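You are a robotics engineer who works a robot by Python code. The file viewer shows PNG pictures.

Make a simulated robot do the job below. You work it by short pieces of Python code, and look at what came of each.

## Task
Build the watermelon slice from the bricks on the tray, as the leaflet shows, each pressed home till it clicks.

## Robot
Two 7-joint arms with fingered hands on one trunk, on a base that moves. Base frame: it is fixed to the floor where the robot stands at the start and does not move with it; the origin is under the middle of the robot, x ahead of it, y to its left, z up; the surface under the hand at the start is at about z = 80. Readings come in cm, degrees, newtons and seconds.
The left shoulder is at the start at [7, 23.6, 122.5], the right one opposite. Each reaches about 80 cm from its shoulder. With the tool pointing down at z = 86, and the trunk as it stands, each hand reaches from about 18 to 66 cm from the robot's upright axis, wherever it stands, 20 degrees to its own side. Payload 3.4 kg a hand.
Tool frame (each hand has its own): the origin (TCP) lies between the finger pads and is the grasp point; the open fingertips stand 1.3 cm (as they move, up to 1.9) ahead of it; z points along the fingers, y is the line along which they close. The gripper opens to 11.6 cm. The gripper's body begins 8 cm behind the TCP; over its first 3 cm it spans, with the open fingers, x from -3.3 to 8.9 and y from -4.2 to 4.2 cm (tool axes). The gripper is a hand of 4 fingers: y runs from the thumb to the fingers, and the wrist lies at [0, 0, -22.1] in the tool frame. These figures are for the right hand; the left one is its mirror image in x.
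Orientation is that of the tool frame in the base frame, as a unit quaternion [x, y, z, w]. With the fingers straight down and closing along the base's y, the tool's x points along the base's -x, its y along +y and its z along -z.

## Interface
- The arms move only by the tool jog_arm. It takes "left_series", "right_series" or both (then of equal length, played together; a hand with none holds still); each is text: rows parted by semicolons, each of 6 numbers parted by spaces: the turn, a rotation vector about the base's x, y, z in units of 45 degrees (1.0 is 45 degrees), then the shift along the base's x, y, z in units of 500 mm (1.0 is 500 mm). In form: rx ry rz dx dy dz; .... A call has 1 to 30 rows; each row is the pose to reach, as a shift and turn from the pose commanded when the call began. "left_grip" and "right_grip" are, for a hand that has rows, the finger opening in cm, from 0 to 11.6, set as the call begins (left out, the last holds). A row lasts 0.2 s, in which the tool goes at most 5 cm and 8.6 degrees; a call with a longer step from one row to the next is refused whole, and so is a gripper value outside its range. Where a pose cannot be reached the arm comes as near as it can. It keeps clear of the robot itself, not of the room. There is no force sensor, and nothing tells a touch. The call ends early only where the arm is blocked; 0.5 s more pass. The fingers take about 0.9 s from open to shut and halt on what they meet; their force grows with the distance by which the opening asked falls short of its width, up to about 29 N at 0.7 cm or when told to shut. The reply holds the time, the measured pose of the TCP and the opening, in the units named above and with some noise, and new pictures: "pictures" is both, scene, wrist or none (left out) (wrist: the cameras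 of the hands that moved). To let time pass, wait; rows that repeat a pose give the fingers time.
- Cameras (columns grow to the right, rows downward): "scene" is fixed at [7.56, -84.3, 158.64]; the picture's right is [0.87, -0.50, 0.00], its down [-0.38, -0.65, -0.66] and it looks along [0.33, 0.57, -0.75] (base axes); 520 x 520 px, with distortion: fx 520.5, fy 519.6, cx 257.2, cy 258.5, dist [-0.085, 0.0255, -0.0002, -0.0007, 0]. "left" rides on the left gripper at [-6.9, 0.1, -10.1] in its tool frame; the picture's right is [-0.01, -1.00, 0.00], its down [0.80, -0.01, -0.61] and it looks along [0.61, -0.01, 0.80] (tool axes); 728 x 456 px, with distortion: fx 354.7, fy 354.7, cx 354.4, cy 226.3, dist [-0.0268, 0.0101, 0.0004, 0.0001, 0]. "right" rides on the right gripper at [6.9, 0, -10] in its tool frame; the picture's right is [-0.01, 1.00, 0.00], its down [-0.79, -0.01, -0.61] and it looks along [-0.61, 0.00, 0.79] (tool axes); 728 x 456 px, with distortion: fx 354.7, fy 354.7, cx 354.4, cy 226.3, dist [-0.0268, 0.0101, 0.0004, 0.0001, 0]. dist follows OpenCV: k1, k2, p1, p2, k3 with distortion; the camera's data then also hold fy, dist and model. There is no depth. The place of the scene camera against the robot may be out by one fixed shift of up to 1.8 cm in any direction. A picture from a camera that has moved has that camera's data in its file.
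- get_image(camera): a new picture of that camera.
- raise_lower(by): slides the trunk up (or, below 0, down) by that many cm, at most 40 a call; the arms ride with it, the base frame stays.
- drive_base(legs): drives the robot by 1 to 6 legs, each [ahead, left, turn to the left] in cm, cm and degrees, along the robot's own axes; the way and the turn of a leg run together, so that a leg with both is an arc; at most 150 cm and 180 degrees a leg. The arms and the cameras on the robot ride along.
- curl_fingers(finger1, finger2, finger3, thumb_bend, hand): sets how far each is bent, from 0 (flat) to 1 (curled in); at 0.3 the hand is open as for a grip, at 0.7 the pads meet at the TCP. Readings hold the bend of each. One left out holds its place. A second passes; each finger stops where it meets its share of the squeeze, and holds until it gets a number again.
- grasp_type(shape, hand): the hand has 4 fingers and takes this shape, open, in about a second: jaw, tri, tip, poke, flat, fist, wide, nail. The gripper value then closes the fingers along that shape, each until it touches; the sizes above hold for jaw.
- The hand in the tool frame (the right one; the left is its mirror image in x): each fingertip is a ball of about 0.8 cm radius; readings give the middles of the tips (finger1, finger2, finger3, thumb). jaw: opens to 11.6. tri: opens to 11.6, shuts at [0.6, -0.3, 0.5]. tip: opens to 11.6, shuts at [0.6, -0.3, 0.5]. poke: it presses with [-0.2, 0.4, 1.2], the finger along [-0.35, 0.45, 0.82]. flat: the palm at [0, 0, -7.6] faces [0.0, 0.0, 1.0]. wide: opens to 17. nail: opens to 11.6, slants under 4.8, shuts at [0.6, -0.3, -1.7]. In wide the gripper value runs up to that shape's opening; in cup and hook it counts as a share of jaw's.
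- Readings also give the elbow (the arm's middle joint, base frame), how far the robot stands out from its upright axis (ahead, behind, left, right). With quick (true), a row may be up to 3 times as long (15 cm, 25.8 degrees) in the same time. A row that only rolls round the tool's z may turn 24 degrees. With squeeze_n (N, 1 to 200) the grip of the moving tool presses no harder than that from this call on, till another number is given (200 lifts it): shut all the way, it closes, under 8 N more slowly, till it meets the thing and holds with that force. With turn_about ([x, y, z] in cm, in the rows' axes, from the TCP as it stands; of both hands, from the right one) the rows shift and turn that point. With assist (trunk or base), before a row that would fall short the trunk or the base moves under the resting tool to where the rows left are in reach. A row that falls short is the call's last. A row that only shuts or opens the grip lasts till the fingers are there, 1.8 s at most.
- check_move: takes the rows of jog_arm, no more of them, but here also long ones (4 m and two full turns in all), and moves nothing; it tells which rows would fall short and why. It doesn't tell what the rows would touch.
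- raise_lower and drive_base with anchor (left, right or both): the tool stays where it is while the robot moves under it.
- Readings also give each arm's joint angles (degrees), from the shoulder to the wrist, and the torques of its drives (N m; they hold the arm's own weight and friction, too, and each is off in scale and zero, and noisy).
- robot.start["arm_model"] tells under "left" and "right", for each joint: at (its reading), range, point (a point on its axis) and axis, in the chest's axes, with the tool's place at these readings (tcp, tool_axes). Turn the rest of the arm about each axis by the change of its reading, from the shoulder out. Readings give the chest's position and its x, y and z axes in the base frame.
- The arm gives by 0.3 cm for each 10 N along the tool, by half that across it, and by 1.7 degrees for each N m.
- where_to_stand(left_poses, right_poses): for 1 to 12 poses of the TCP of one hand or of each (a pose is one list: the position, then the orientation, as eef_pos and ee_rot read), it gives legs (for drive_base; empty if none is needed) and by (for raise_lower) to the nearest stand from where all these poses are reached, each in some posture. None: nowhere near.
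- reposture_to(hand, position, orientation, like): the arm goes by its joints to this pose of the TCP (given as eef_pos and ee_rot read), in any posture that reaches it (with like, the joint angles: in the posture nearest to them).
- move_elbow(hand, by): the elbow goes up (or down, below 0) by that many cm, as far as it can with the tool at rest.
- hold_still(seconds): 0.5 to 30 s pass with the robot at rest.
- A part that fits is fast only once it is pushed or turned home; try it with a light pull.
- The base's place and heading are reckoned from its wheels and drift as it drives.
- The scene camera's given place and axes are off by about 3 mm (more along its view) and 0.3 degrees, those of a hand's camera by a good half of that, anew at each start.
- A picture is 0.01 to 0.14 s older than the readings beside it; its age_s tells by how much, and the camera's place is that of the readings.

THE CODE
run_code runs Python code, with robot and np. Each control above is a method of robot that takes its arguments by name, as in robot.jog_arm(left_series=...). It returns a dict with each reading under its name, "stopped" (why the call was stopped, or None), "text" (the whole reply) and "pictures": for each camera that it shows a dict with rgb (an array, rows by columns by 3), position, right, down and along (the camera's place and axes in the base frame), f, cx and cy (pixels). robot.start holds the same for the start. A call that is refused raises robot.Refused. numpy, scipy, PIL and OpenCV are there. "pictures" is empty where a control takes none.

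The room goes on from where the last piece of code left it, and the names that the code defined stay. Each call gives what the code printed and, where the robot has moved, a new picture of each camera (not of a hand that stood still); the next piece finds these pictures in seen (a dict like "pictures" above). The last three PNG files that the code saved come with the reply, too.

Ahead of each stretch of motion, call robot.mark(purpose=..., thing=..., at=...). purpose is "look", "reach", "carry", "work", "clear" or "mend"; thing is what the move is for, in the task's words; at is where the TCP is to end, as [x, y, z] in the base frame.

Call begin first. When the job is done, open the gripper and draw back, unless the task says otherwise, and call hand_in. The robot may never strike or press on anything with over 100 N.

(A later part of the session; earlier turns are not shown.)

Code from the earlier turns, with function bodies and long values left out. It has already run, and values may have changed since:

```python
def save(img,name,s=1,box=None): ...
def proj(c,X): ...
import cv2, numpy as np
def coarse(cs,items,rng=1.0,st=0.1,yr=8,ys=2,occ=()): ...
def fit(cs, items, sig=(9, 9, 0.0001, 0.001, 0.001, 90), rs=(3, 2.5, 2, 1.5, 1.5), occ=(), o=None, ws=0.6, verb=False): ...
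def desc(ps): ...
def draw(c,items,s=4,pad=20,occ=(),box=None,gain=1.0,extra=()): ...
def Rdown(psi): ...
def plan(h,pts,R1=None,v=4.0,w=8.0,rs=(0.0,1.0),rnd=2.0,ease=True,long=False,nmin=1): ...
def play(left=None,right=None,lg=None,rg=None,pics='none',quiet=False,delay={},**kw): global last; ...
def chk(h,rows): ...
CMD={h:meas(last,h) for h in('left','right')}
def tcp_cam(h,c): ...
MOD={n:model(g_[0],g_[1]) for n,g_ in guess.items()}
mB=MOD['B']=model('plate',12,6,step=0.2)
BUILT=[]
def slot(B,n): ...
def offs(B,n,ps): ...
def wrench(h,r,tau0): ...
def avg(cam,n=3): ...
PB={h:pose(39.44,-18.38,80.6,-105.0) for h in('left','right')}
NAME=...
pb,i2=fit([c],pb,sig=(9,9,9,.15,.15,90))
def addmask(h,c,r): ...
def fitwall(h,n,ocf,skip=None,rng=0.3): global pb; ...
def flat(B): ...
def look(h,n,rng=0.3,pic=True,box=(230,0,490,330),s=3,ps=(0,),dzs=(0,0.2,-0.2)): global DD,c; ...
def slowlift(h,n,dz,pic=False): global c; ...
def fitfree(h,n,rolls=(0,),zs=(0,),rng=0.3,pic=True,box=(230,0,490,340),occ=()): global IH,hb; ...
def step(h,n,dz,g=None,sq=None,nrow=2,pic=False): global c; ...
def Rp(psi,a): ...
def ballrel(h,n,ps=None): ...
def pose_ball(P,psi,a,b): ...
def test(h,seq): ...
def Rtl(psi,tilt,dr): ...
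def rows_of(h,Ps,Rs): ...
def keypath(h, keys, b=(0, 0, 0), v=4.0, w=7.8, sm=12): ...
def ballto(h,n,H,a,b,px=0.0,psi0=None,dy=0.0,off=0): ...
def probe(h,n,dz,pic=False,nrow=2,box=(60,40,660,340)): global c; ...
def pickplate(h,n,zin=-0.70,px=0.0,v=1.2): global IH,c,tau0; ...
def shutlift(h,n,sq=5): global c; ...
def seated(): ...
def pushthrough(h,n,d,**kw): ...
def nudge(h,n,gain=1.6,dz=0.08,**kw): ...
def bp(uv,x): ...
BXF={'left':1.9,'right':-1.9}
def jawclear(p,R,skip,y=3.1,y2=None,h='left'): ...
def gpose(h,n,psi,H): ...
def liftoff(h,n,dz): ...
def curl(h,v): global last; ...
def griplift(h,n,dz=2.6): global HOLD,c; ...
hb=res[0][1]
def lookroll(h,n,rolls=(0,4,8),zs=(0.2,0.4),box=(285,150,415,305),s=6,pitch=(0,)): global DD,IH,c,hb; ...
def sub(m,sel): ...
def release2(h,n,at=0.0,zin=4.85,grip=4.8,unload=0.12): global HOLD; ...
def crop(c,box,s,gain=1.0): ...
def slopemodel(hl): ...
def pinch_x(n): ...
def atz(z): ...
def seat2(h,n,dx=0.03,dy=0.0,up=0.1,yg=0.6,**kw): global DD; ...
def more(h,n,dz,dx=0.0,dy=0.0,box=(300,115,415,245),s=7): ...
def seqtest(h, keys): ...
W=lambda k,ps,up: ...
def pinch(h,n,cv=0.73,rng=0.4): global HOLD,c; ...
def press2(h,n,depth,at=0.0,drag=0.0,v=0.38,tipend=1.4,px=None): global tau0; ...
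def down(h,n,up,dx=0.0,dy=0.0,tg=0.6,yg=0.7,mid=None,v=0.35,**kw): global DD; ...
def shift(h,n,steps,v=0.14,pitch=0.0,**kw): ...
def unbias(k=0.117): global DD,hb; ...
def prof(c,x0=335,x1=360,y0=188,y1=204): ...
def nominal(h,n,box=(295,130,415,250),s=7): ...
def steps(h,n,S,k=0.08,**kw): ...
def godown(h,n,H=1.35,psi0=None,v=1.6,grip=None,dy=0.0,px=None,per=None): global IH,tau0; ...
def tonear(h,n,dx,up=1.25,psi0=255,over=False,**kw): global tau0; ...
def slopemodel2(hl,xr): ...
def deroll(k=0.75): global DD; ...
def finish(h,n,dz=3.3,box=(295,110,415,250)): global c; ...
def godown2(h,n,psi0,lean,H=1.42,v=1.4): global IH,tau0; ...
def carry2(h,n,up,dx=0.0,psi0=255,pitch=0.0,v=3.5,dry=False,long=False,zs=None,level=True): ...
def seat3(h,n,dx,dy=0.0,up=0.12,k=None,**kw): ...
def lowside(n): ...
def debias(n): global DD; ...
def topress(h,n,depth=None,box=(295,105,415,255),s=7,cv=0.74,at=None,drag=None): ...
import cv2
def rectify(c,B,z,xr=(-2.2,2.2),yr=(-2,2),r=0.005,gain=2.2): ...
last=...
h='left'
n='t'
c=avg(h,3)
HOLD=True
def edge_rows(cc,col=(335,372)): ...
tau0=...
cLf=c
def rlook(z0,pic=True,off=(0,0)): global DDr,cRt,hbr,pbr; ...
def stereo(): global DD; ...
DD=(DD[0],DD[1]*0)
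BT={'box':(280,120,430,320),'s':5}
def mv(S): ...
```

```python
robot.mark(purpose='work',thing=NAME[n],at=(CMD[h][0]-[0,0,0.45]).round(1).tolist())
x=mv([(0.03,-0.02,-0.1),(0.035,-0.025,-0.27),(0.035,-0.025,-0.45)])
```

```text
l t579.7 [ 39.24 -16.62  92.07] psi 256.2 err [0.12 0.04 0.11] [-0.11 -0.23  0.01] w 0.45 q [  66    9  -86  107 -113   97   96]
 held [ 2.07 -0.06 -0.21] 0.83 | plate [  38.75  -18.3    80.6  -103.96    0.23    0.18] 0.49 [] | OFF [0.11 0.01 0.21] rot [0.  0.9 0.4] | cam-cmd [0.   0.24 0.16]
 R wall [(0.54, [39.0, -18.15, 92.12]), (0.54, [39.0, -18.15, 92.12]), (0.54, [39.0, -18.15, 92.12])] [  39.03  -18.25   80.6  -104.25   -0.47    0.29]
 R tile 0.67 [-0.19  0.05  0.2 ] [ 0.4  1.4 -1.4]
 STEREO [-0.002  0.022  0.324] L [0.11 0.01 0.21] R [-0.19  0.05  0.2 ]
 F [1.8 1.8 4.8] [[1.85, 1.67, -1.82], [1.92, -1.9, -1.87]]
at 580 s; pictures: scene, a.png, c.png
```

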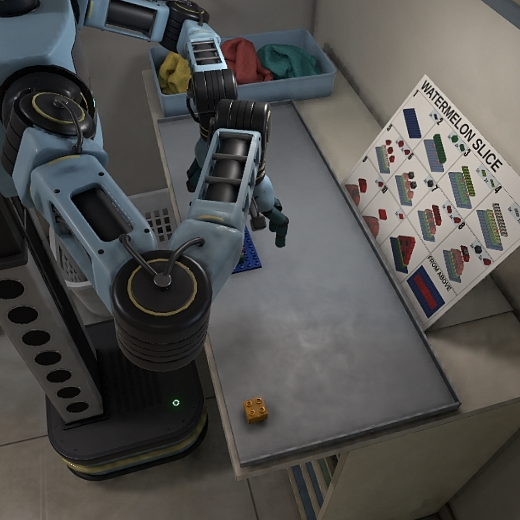

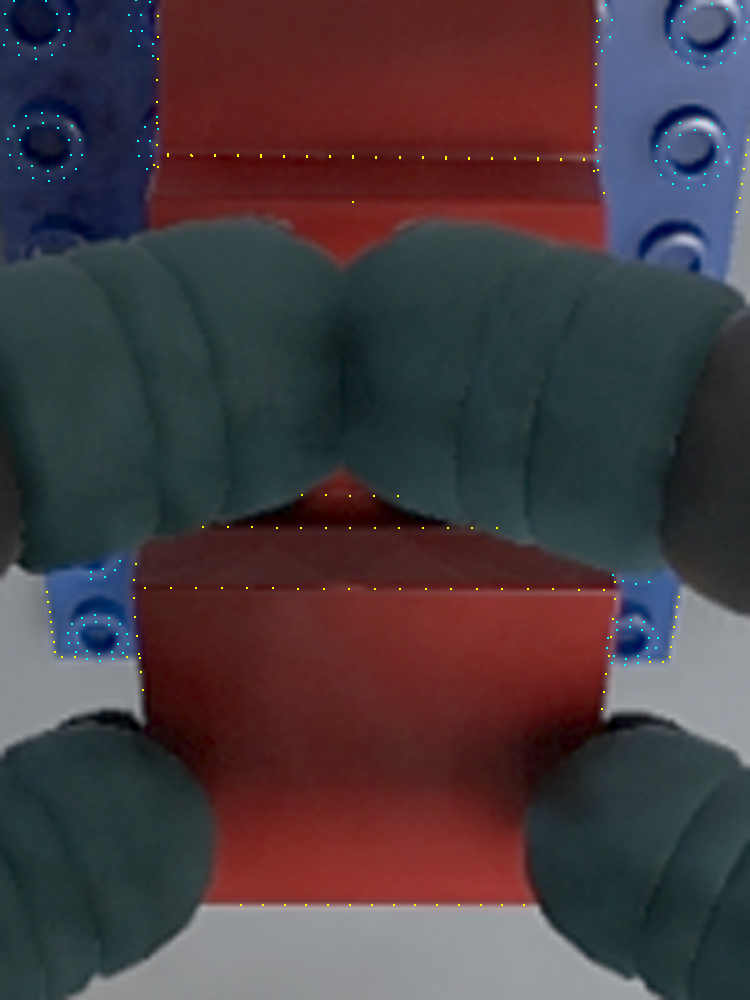

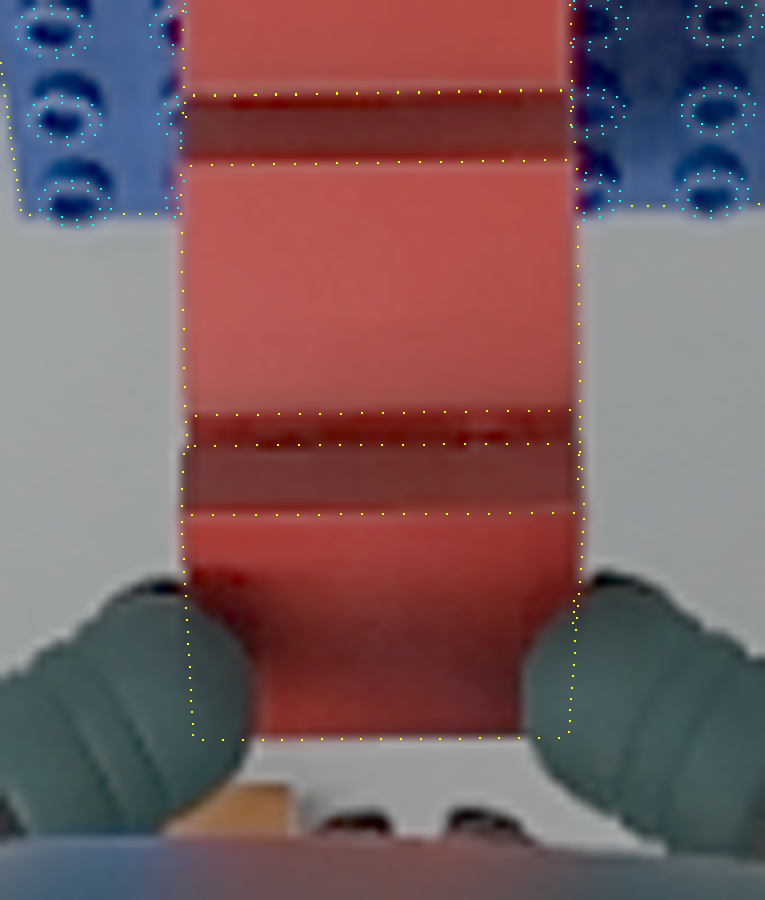

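```python
def release3(h,n,zin=3.2,grip=4.8,unload=0.1):
    global HOLD
    p0,R0_=CMD[h];pt,Rt=tcp_cam(h,c);Rs,ts=slot(PB[h],n);o=ts+PB[h][0]@[0,0,0.3]
    p1=p0+(o+[0,0,zin]-R0_@[BXF[h],0,0]-pt)+[0,0,unload];Ps=[]
    for z in(0.6*unload,unload,unload): Ps.append(p0+[0,0,z])
    for sz,s in((0.12,0),(0.4,0.2),(0.72,0.6),(0.93,0.9),(1,1)):
        d=p1-p0-[0,0,unload];Ps.append(p0+[0,0,unload]+d*[s,s,sz])
    robot.mark(purpose='work',thing=NAME[n],at=p1.round(1).tolist())
    play(**{h:rows_of(h,np.array(Ps),[R0_]*len(Ps)),h[0]+'g':grip},squeeze_n=14);HOLD=False
release3(h,n);print(last['left_fingertips'])
curl(h,0.74)
lookroll(h,n,rolls=(0,),zs=(0.25,0.4),box=(290,100,420,280),s=6)
rlook(0.3);x=stereo()
```

```text
l t582.4 [ 39.23 -16.7   95.46] psi 256.2 err [ 0.08  0.03 -0.1 ] [ 0.12 -0.34  0.01] w 4.83 q [  72    8  -84  109 -107   98   98]
[[-1.95, 2.86, -1.44], [1.94, 2.83, -1.34], [1.91, -2.92, -1.3], [-1.84, -2.93, -1.29]]
  curl 0.74 [[1.83, 1.97, -0.76], [1.97, -1.99, -0.69]] None
   0.94 [array([0.03, 0.  , 0.25]), array([-3.51,  2.48,  0.31])]
   0.94 [array([0.03, 0.  , 0.25]), array([-3.5 ,  2.47,  0.3 ])]
  in tool [ 1.96 -0.05  3.14] plate 0.51 cam-cmd [-0.08  0.33 -0.05]
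 R wall [(0.55, [39.0, -18.16, 92.12]), (0.55, [39.01, -18.16, 92.11]), (0.54, [39.01, -18.16, 92.11])] [  39.04  -18.26   80.6  -104.26   -0.49    0.29]
 R tile 0.87 [-0.1   0.01  0.26] [-2.9  2.6 -0.1]
 STEREO [-0.014  0.005  0.309] L [0.03 0.   0.25] R [-0.1   0.01  0.26]
at 584 s; pictures: scene, left, a.png, c.png
```

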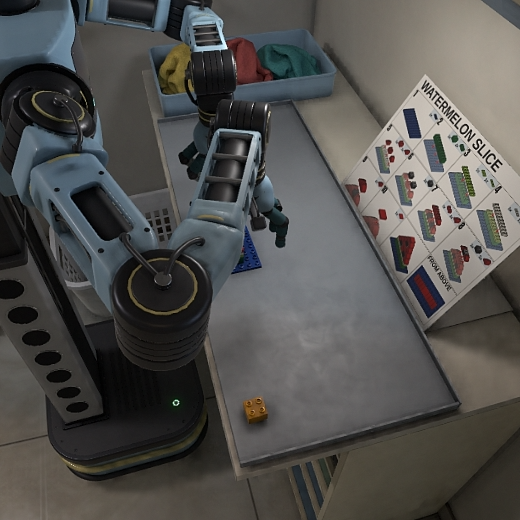

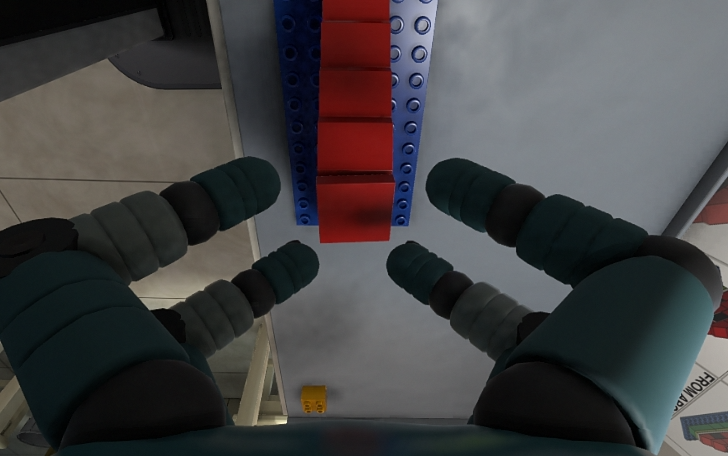

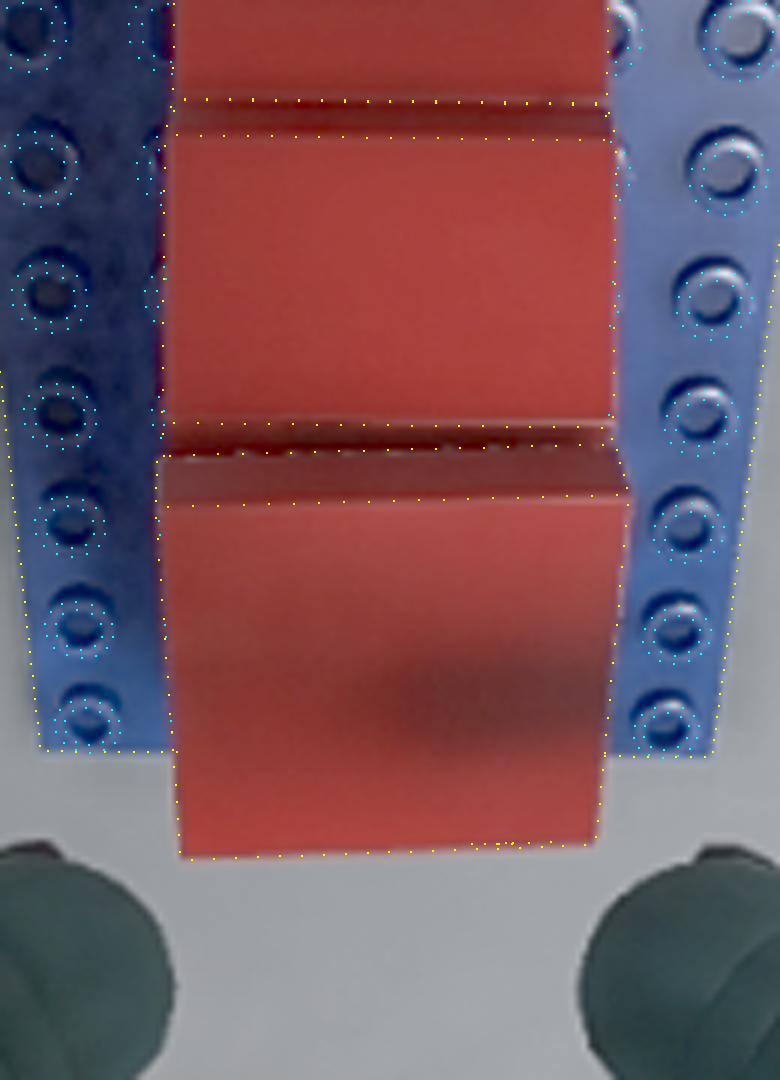

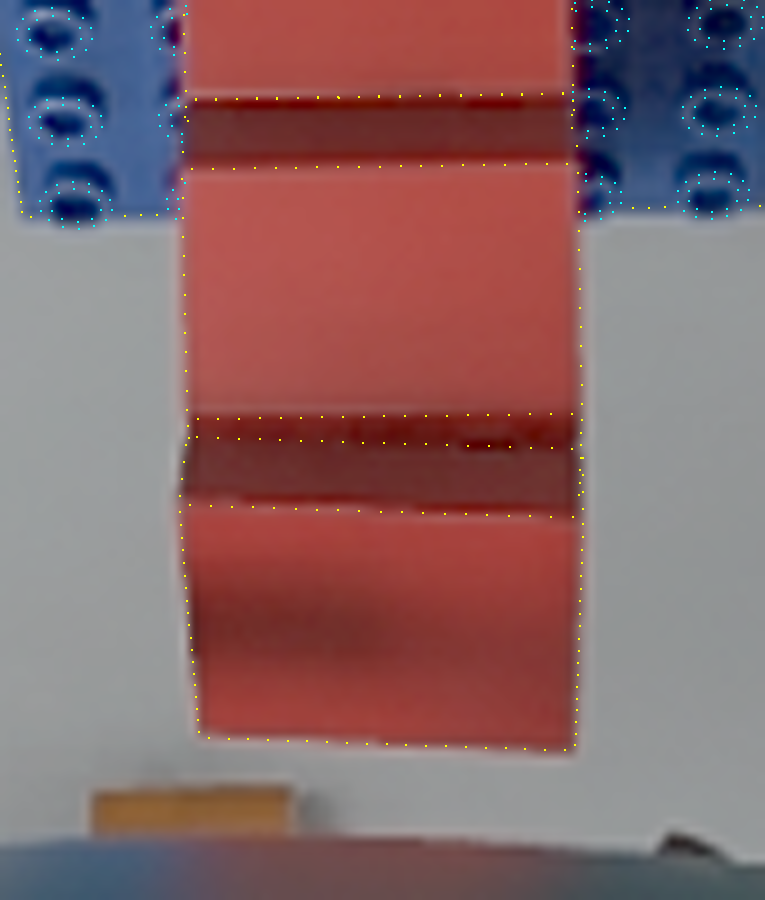

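```python
print(last['left_bend'],last['left_fingertips'],last['left_shape'],last['left_gripper_width'])
r_=robot.hold_still(seconds=0.5);print(r_['left_bend'],r_['left_fingertips'],r_['left_shape'])
```

```text
[0.58, 0.65, 0.64, 0.48] [[-1.95, 2.86, -1.44], [1.83, 1.97, -0.76], [1.97, -1.99, -0.69], [-1.84, -2.93, -1.29]] fingers 4.21
[0.58, 0.68, 0.67, 0.48] [[-1.95, 2.86, -1.44], [1.81, 1.45, -0.49], [1.94, -1.6, -0.49], [-1.84, -2.93, -1.29]] fingers
at 584 s; pictures: scene
```

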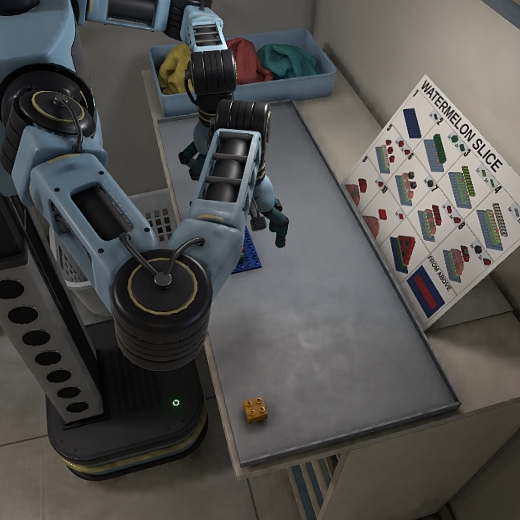

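```python
r_=robot.hold_still(seconds=1.5);print(r_['left_bend'],r_['left_fingertips'],r_['left_shape']);last=r_
```

```text
[0.58, 0.72, 0.71, 0.48] [[-1.95, 2.86, -1.44], [1.92, 0.66, 0.16], [1.89, -0.68, 0.08], [-1.84, -2.93, -1.29]] fingers
at 586 s; pictures: scene
```

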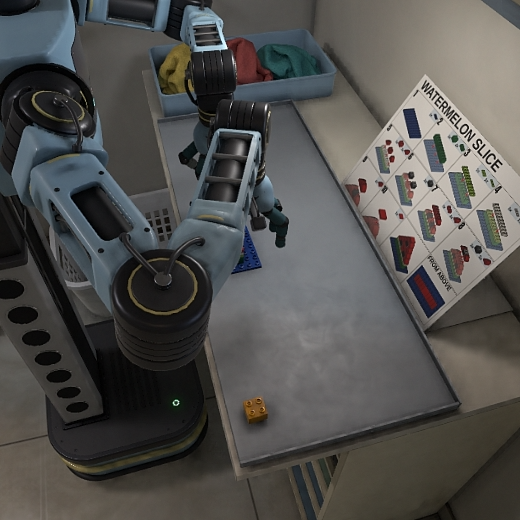

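```python
c=avg(h,3);addmask(h,c,last)
i2=fitwall(h,n,lambda B:[(MOD[n],(slot(B,n)[0],slot(B,n)[1]+[0,0,0.3]))],skip=n)
press2(h,n,1.05,at=-0.12,drag=-0.08)
rlook(0.05,pic=True)
```

```text
l t587.8 [ 39.29 -16.64  93.97] psi 256.1 err [ 0.04 -0.06  0.81] [-0.63 -0.5  -0.08] w 4.21 q [  70    9  -86  108 -109   96   96]
 F [-0.3 -0.4 21. ] [[1.92, 0.66, 0.16], [1.89, -0.68, 0.08]] None
 R wall [(0.54, [39.0, -18.17, 92.13]), (0.54, [39.0, -18.17, 92.13]), (0.54, [39.0, -18.17, 92.13])] [  39.03  -18.28   80.61 -104.29   -0.46    0.29]
 R tile 0.71 [-0.03  0.01 -0.03] [ 0.3  0.4 -0. ]
at 588 s; pictures: scene, left, c.png
```

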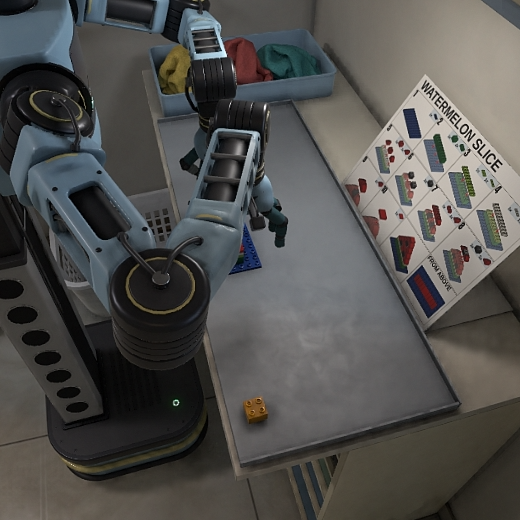

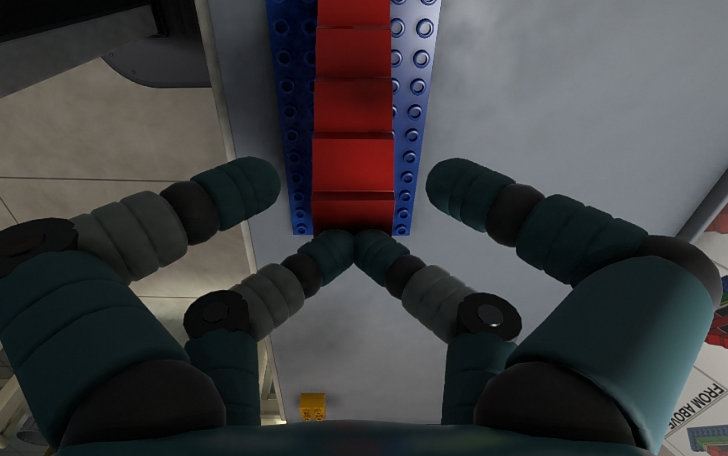

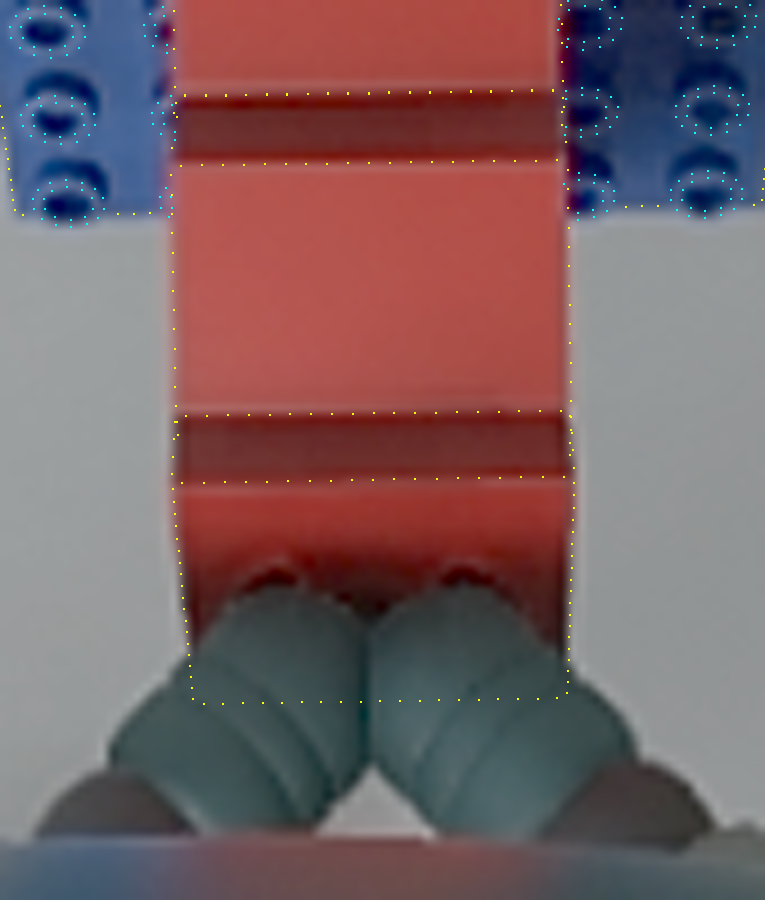

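```python
c=avg(h,4);addmask(h,c,last);PB[h]=flat(PB[h]);i2=fitwall(h,n,lambda B:[(MOD[n],slot(B,n))],skip=n)
print(nominal(h,n,box=(300,120,410,250),s=8))
save(crop(c,(300,120,410,250),8,2.6),'a.png')
```

```text
level fit [(0.87, array([0.002, 0.002, 0.012])), (0.87, array([0.002, 0.002, 0.012]))]
[(0.87, array([0.002, 0.002, 0.012])), (0.87, array([0.002, 0.002, 0.012]))]
at 588 s; pictures: b.png, a.png
```

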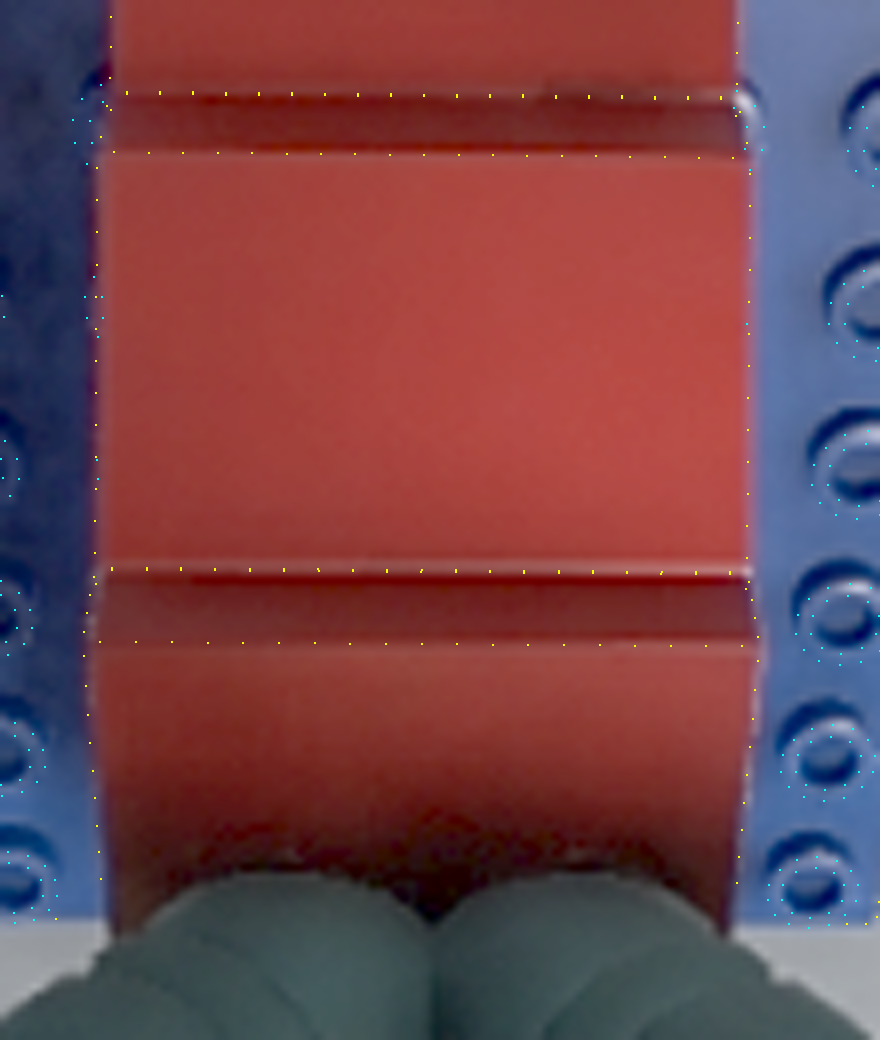

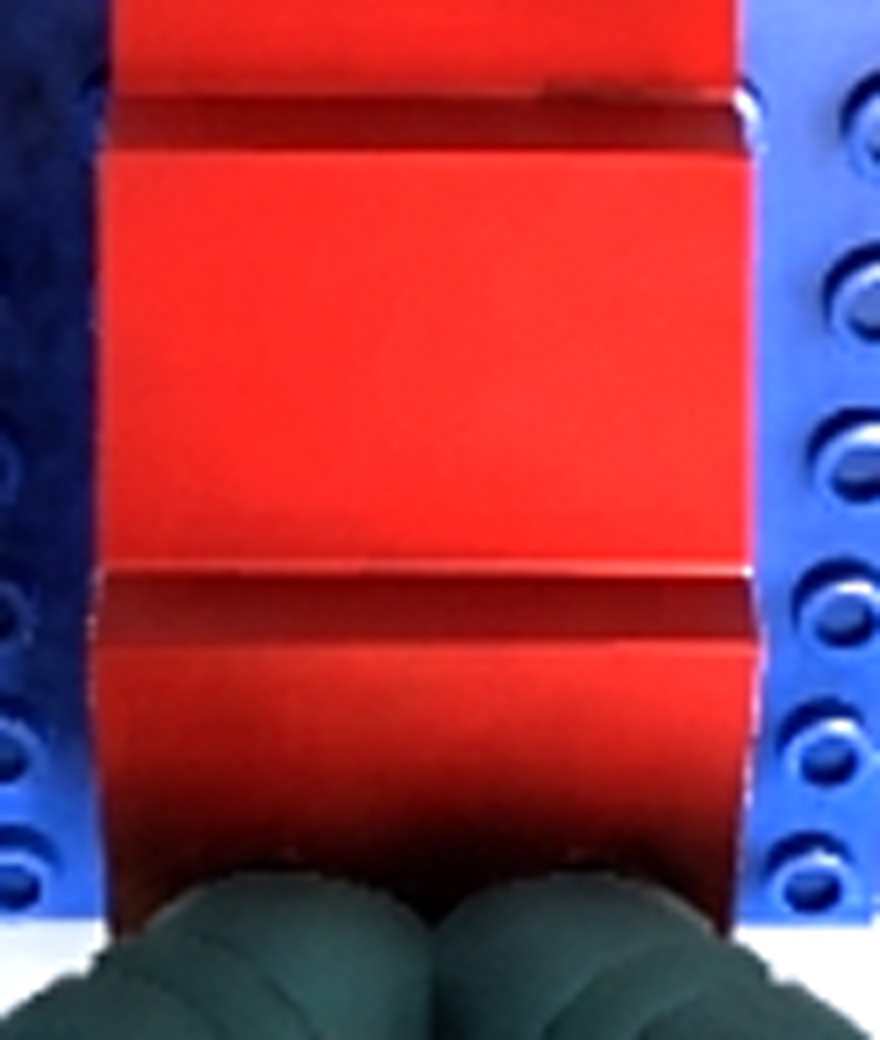

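```python
ok=finish(h,n,dz=3.4,box=(300,90,410,250))
rlook(0.0)
```

```text
level fit [(0.97, array([0.001, 0.004, 0.024])), (0.97, array([0.002, 0.004, 0.024]))]
HOME 0.5
 R wall [(0.55, [39.02, -18.14, 91.98]), (0.55, [39.02, -18.14, 91.98]), (0.55, [39.02, -18.13, 91.97])] [  39.04  -18.25   80.46 -104.3    -0.52    0.2 ]
 R tile 1.0 [-0.11 -0.   -0.06] [-0.   0.1  0.3]
at 589 s; pictures: scene, left, b.png, c.png
```

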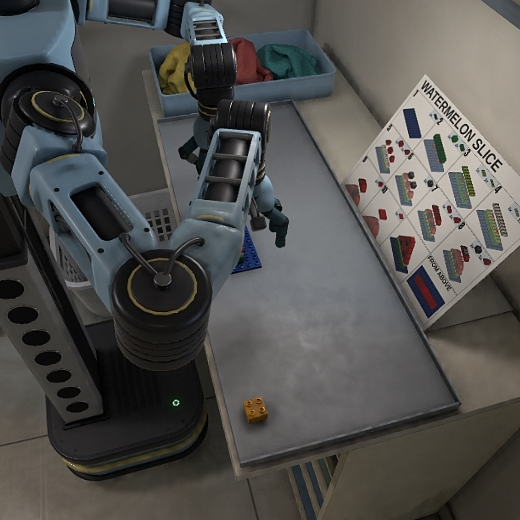

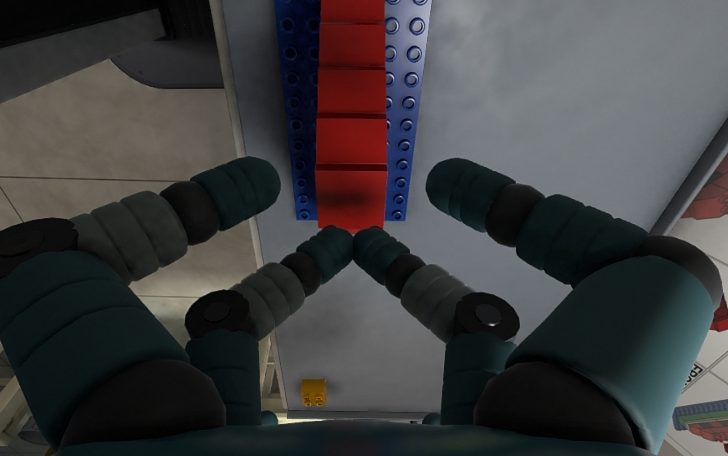

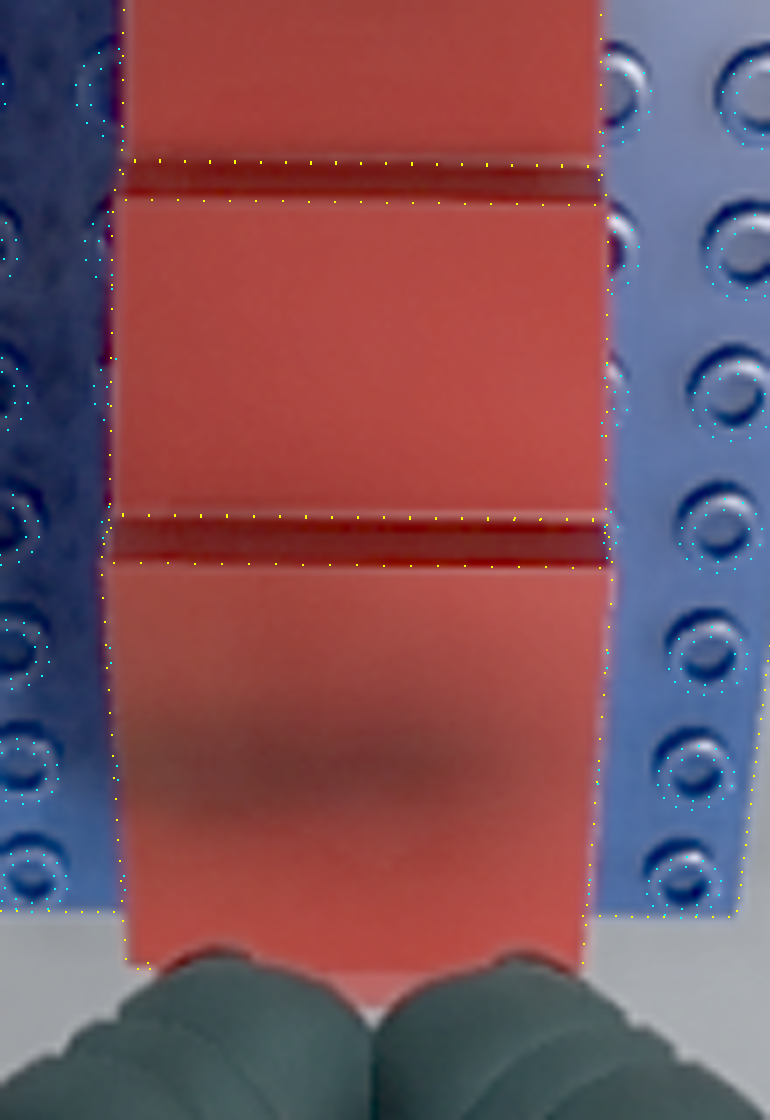

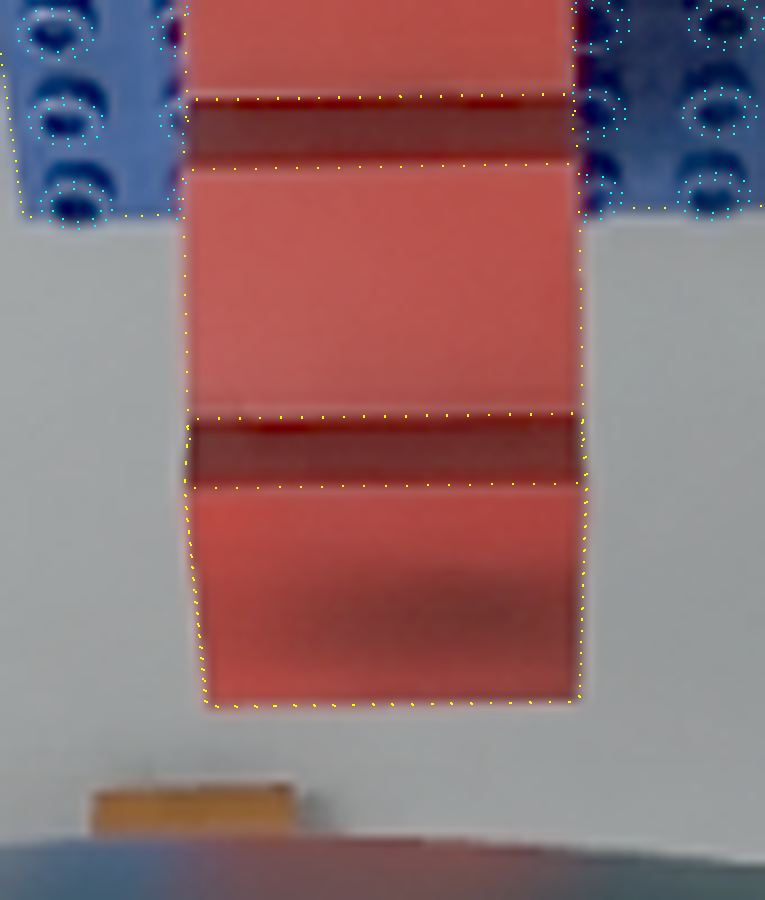

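```python
B=PB['left'];p0=CMD['left'][0];print(p0)
p1=np.r_[(B[1]+B[0]@[-8,14,0])[:2],96.0]
rows=plan('left',[p0+(p1-p0)*0.25+[0,0,0.8],p1],Rdown(218),v=3.5,rnd=2);t=chk('left',rows).split('\n')[0];print(t,len(rows),p1)
if 'every row' in t:
    robot.mark(purpose='clear',thing=NAME['t'],at=p1.round(1).tolist())
    play(left=rows,lg=11.6)
    c=avg('left',6);save(crop(c,(200,120,520,430),3,1.8),'a.png');print(last['left_fingertips'])
```

```text
[ 39.24728588 -16.58366781  96.56317082]
every row is in reach 7 [ 54.20309425 -13.97837913  96.        ]
l t590.9 [ 54.35 -13.89  95.73] psi 217.9 err [ 0.15  0.09 -0.27] [-0.11 -0.04 -0.08] w 11.6 q [  78   16  -83   89 -102   93   32]
[[-1.91, 6.57, 0.35], [1.97, 6.59, 0.52], [1.86, -6.63, 0.53], [-1.86, -6.56, 0.47]]
at 591 s; pictures: scene, left, a.png
```

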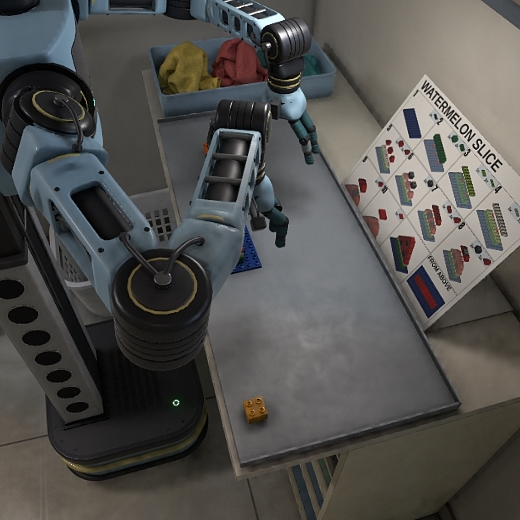

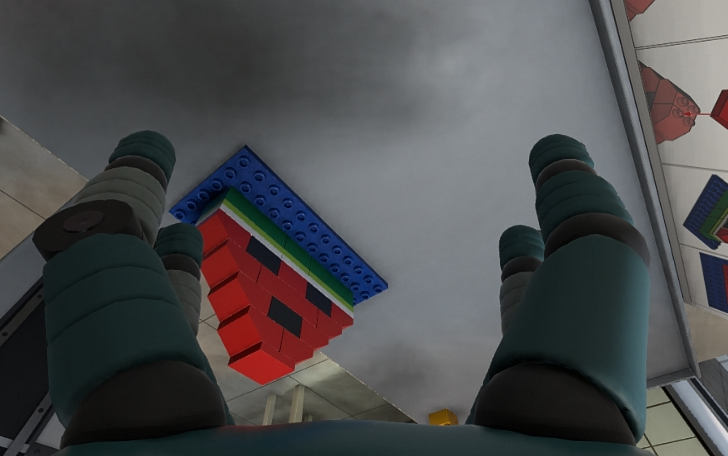

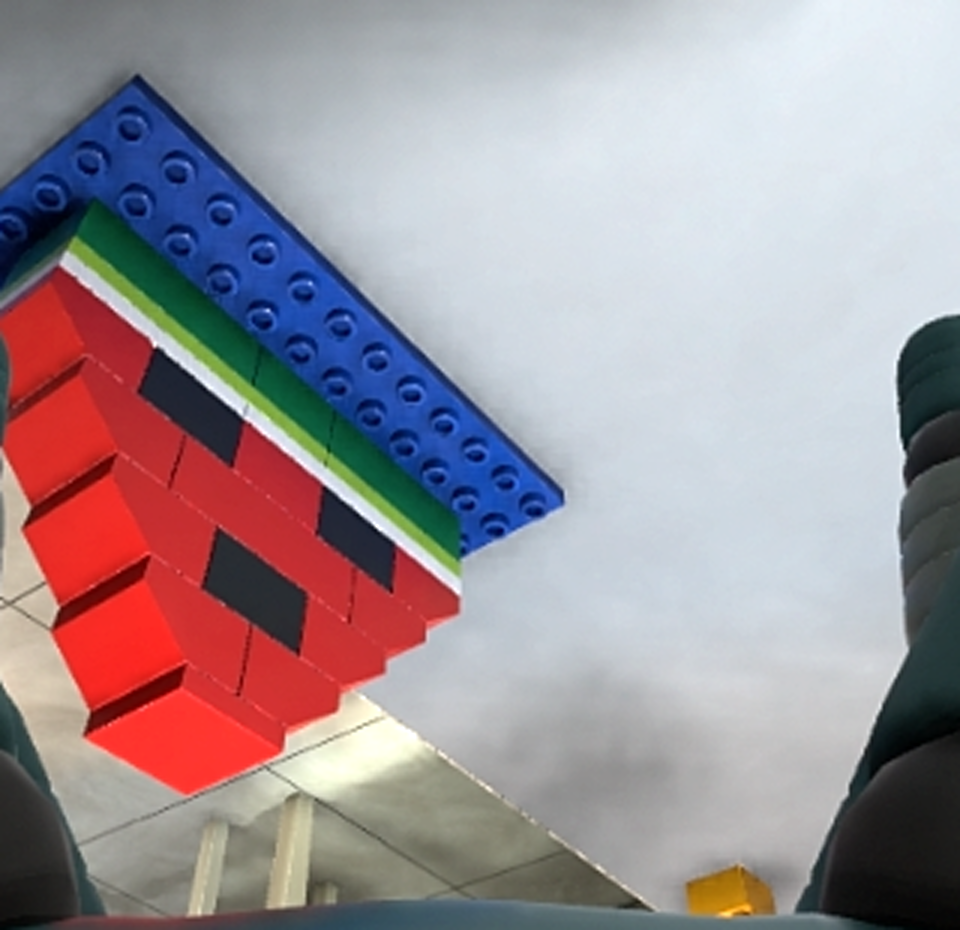

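```python
addmask('left',c,last)
W_=lambda B:[(mB,B)]+[(MOD[k],slot(B,k)) for k in BUILT]
b=coarse([c],W_(flat(PB['left'])),rng=0.6,st=0.08,yr=1,ys=0.5);b,i2=fit([c],b,sig=(9,9,9,.4,.4,90),rs=(3,2.5,2,1.5,1.2));Bf=b[0][1];print(desc(Bf),i2['good'],len(BUILT))
xs=np.arange(10,-10,-0.02);zs=np.arange(13,-0.6,-0.02);X_,Z_=np.meshgrid(xs,zs)
P_=np.stack([X_,np.full_like(X_,1.59),Z_],-1).reshape(-1,3)@Bf[0].T+Bf[1]
uv=proj(c,P_).reshape(len(zs),len(xs),2).astype(np.float32)
im=np.clip(cv2.remap(c['rgb'].astype(np.float32),uv[...,0],uv[...,1],cv2.INTER_CUBIC)*2.0,0,255).astype(np.uint8)
for z in(0.64,2.56,3.2,3.84,5.76,7.68,9.6,11.52,12.16):
    r=int((13-z)/0.02);im[r,:60]=(0,0,0);im[r,-60:]=(0,0,0)
save(im,'a.png')
cs_=avg('scene',8);save(crop(cs_,(340,65,520,335),4,1.3),'b.png')
```

```text
[  38.63  -18.37   80.52 -104.12    0.08    0.01] 0.65 21
at 591 s; pictures: a.png, b.png
```

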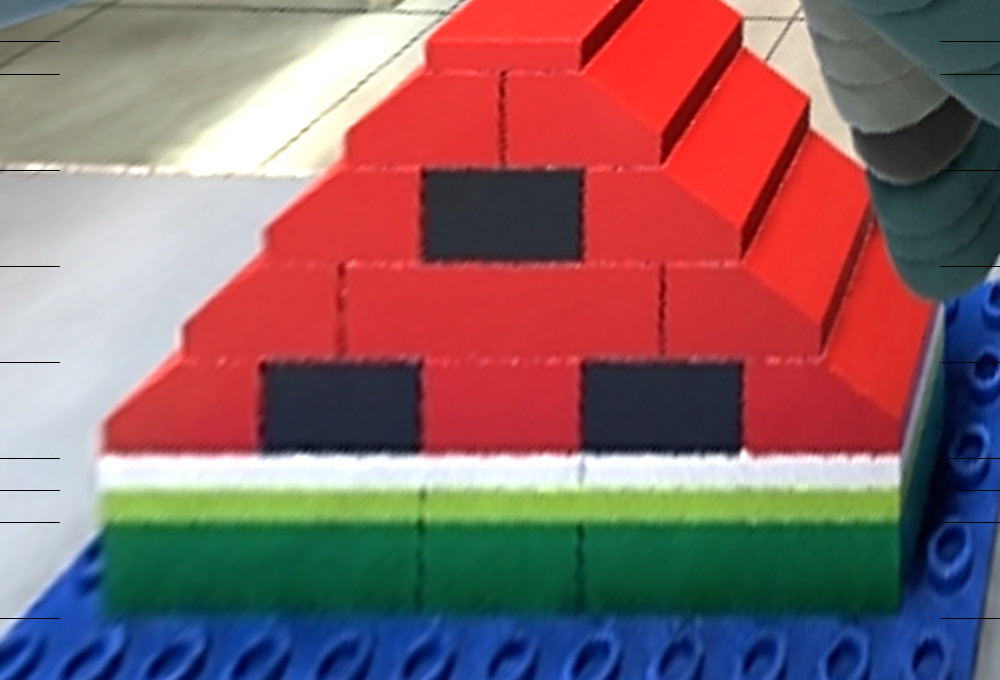

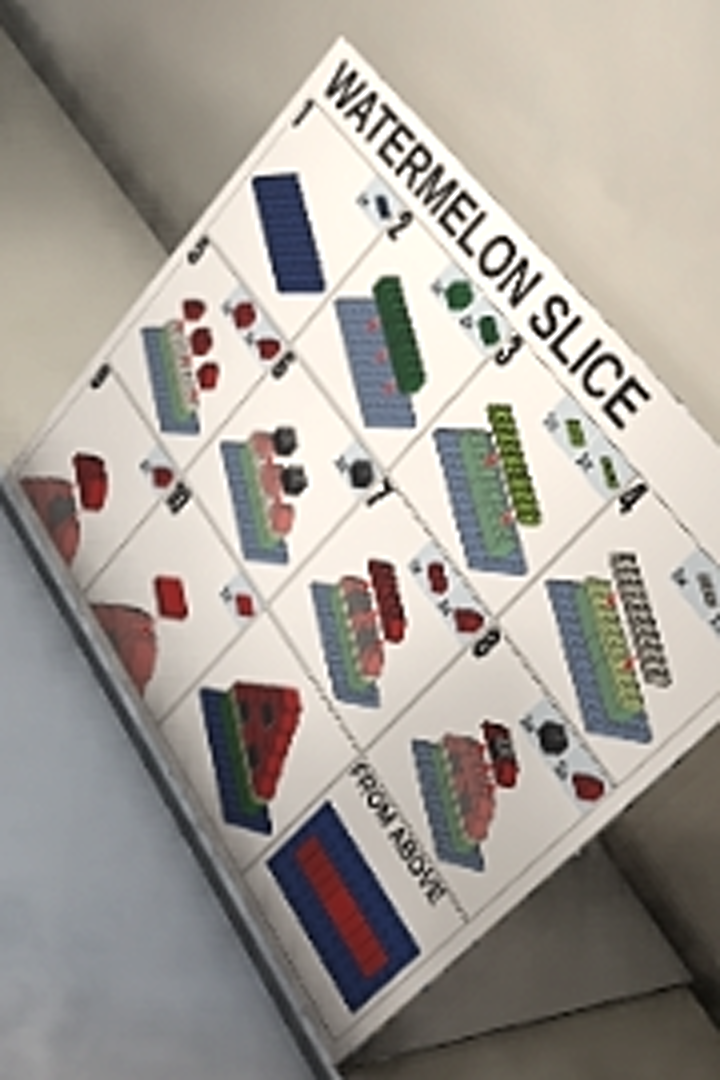

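Request:
hand_in()

```text
Handed in.
```

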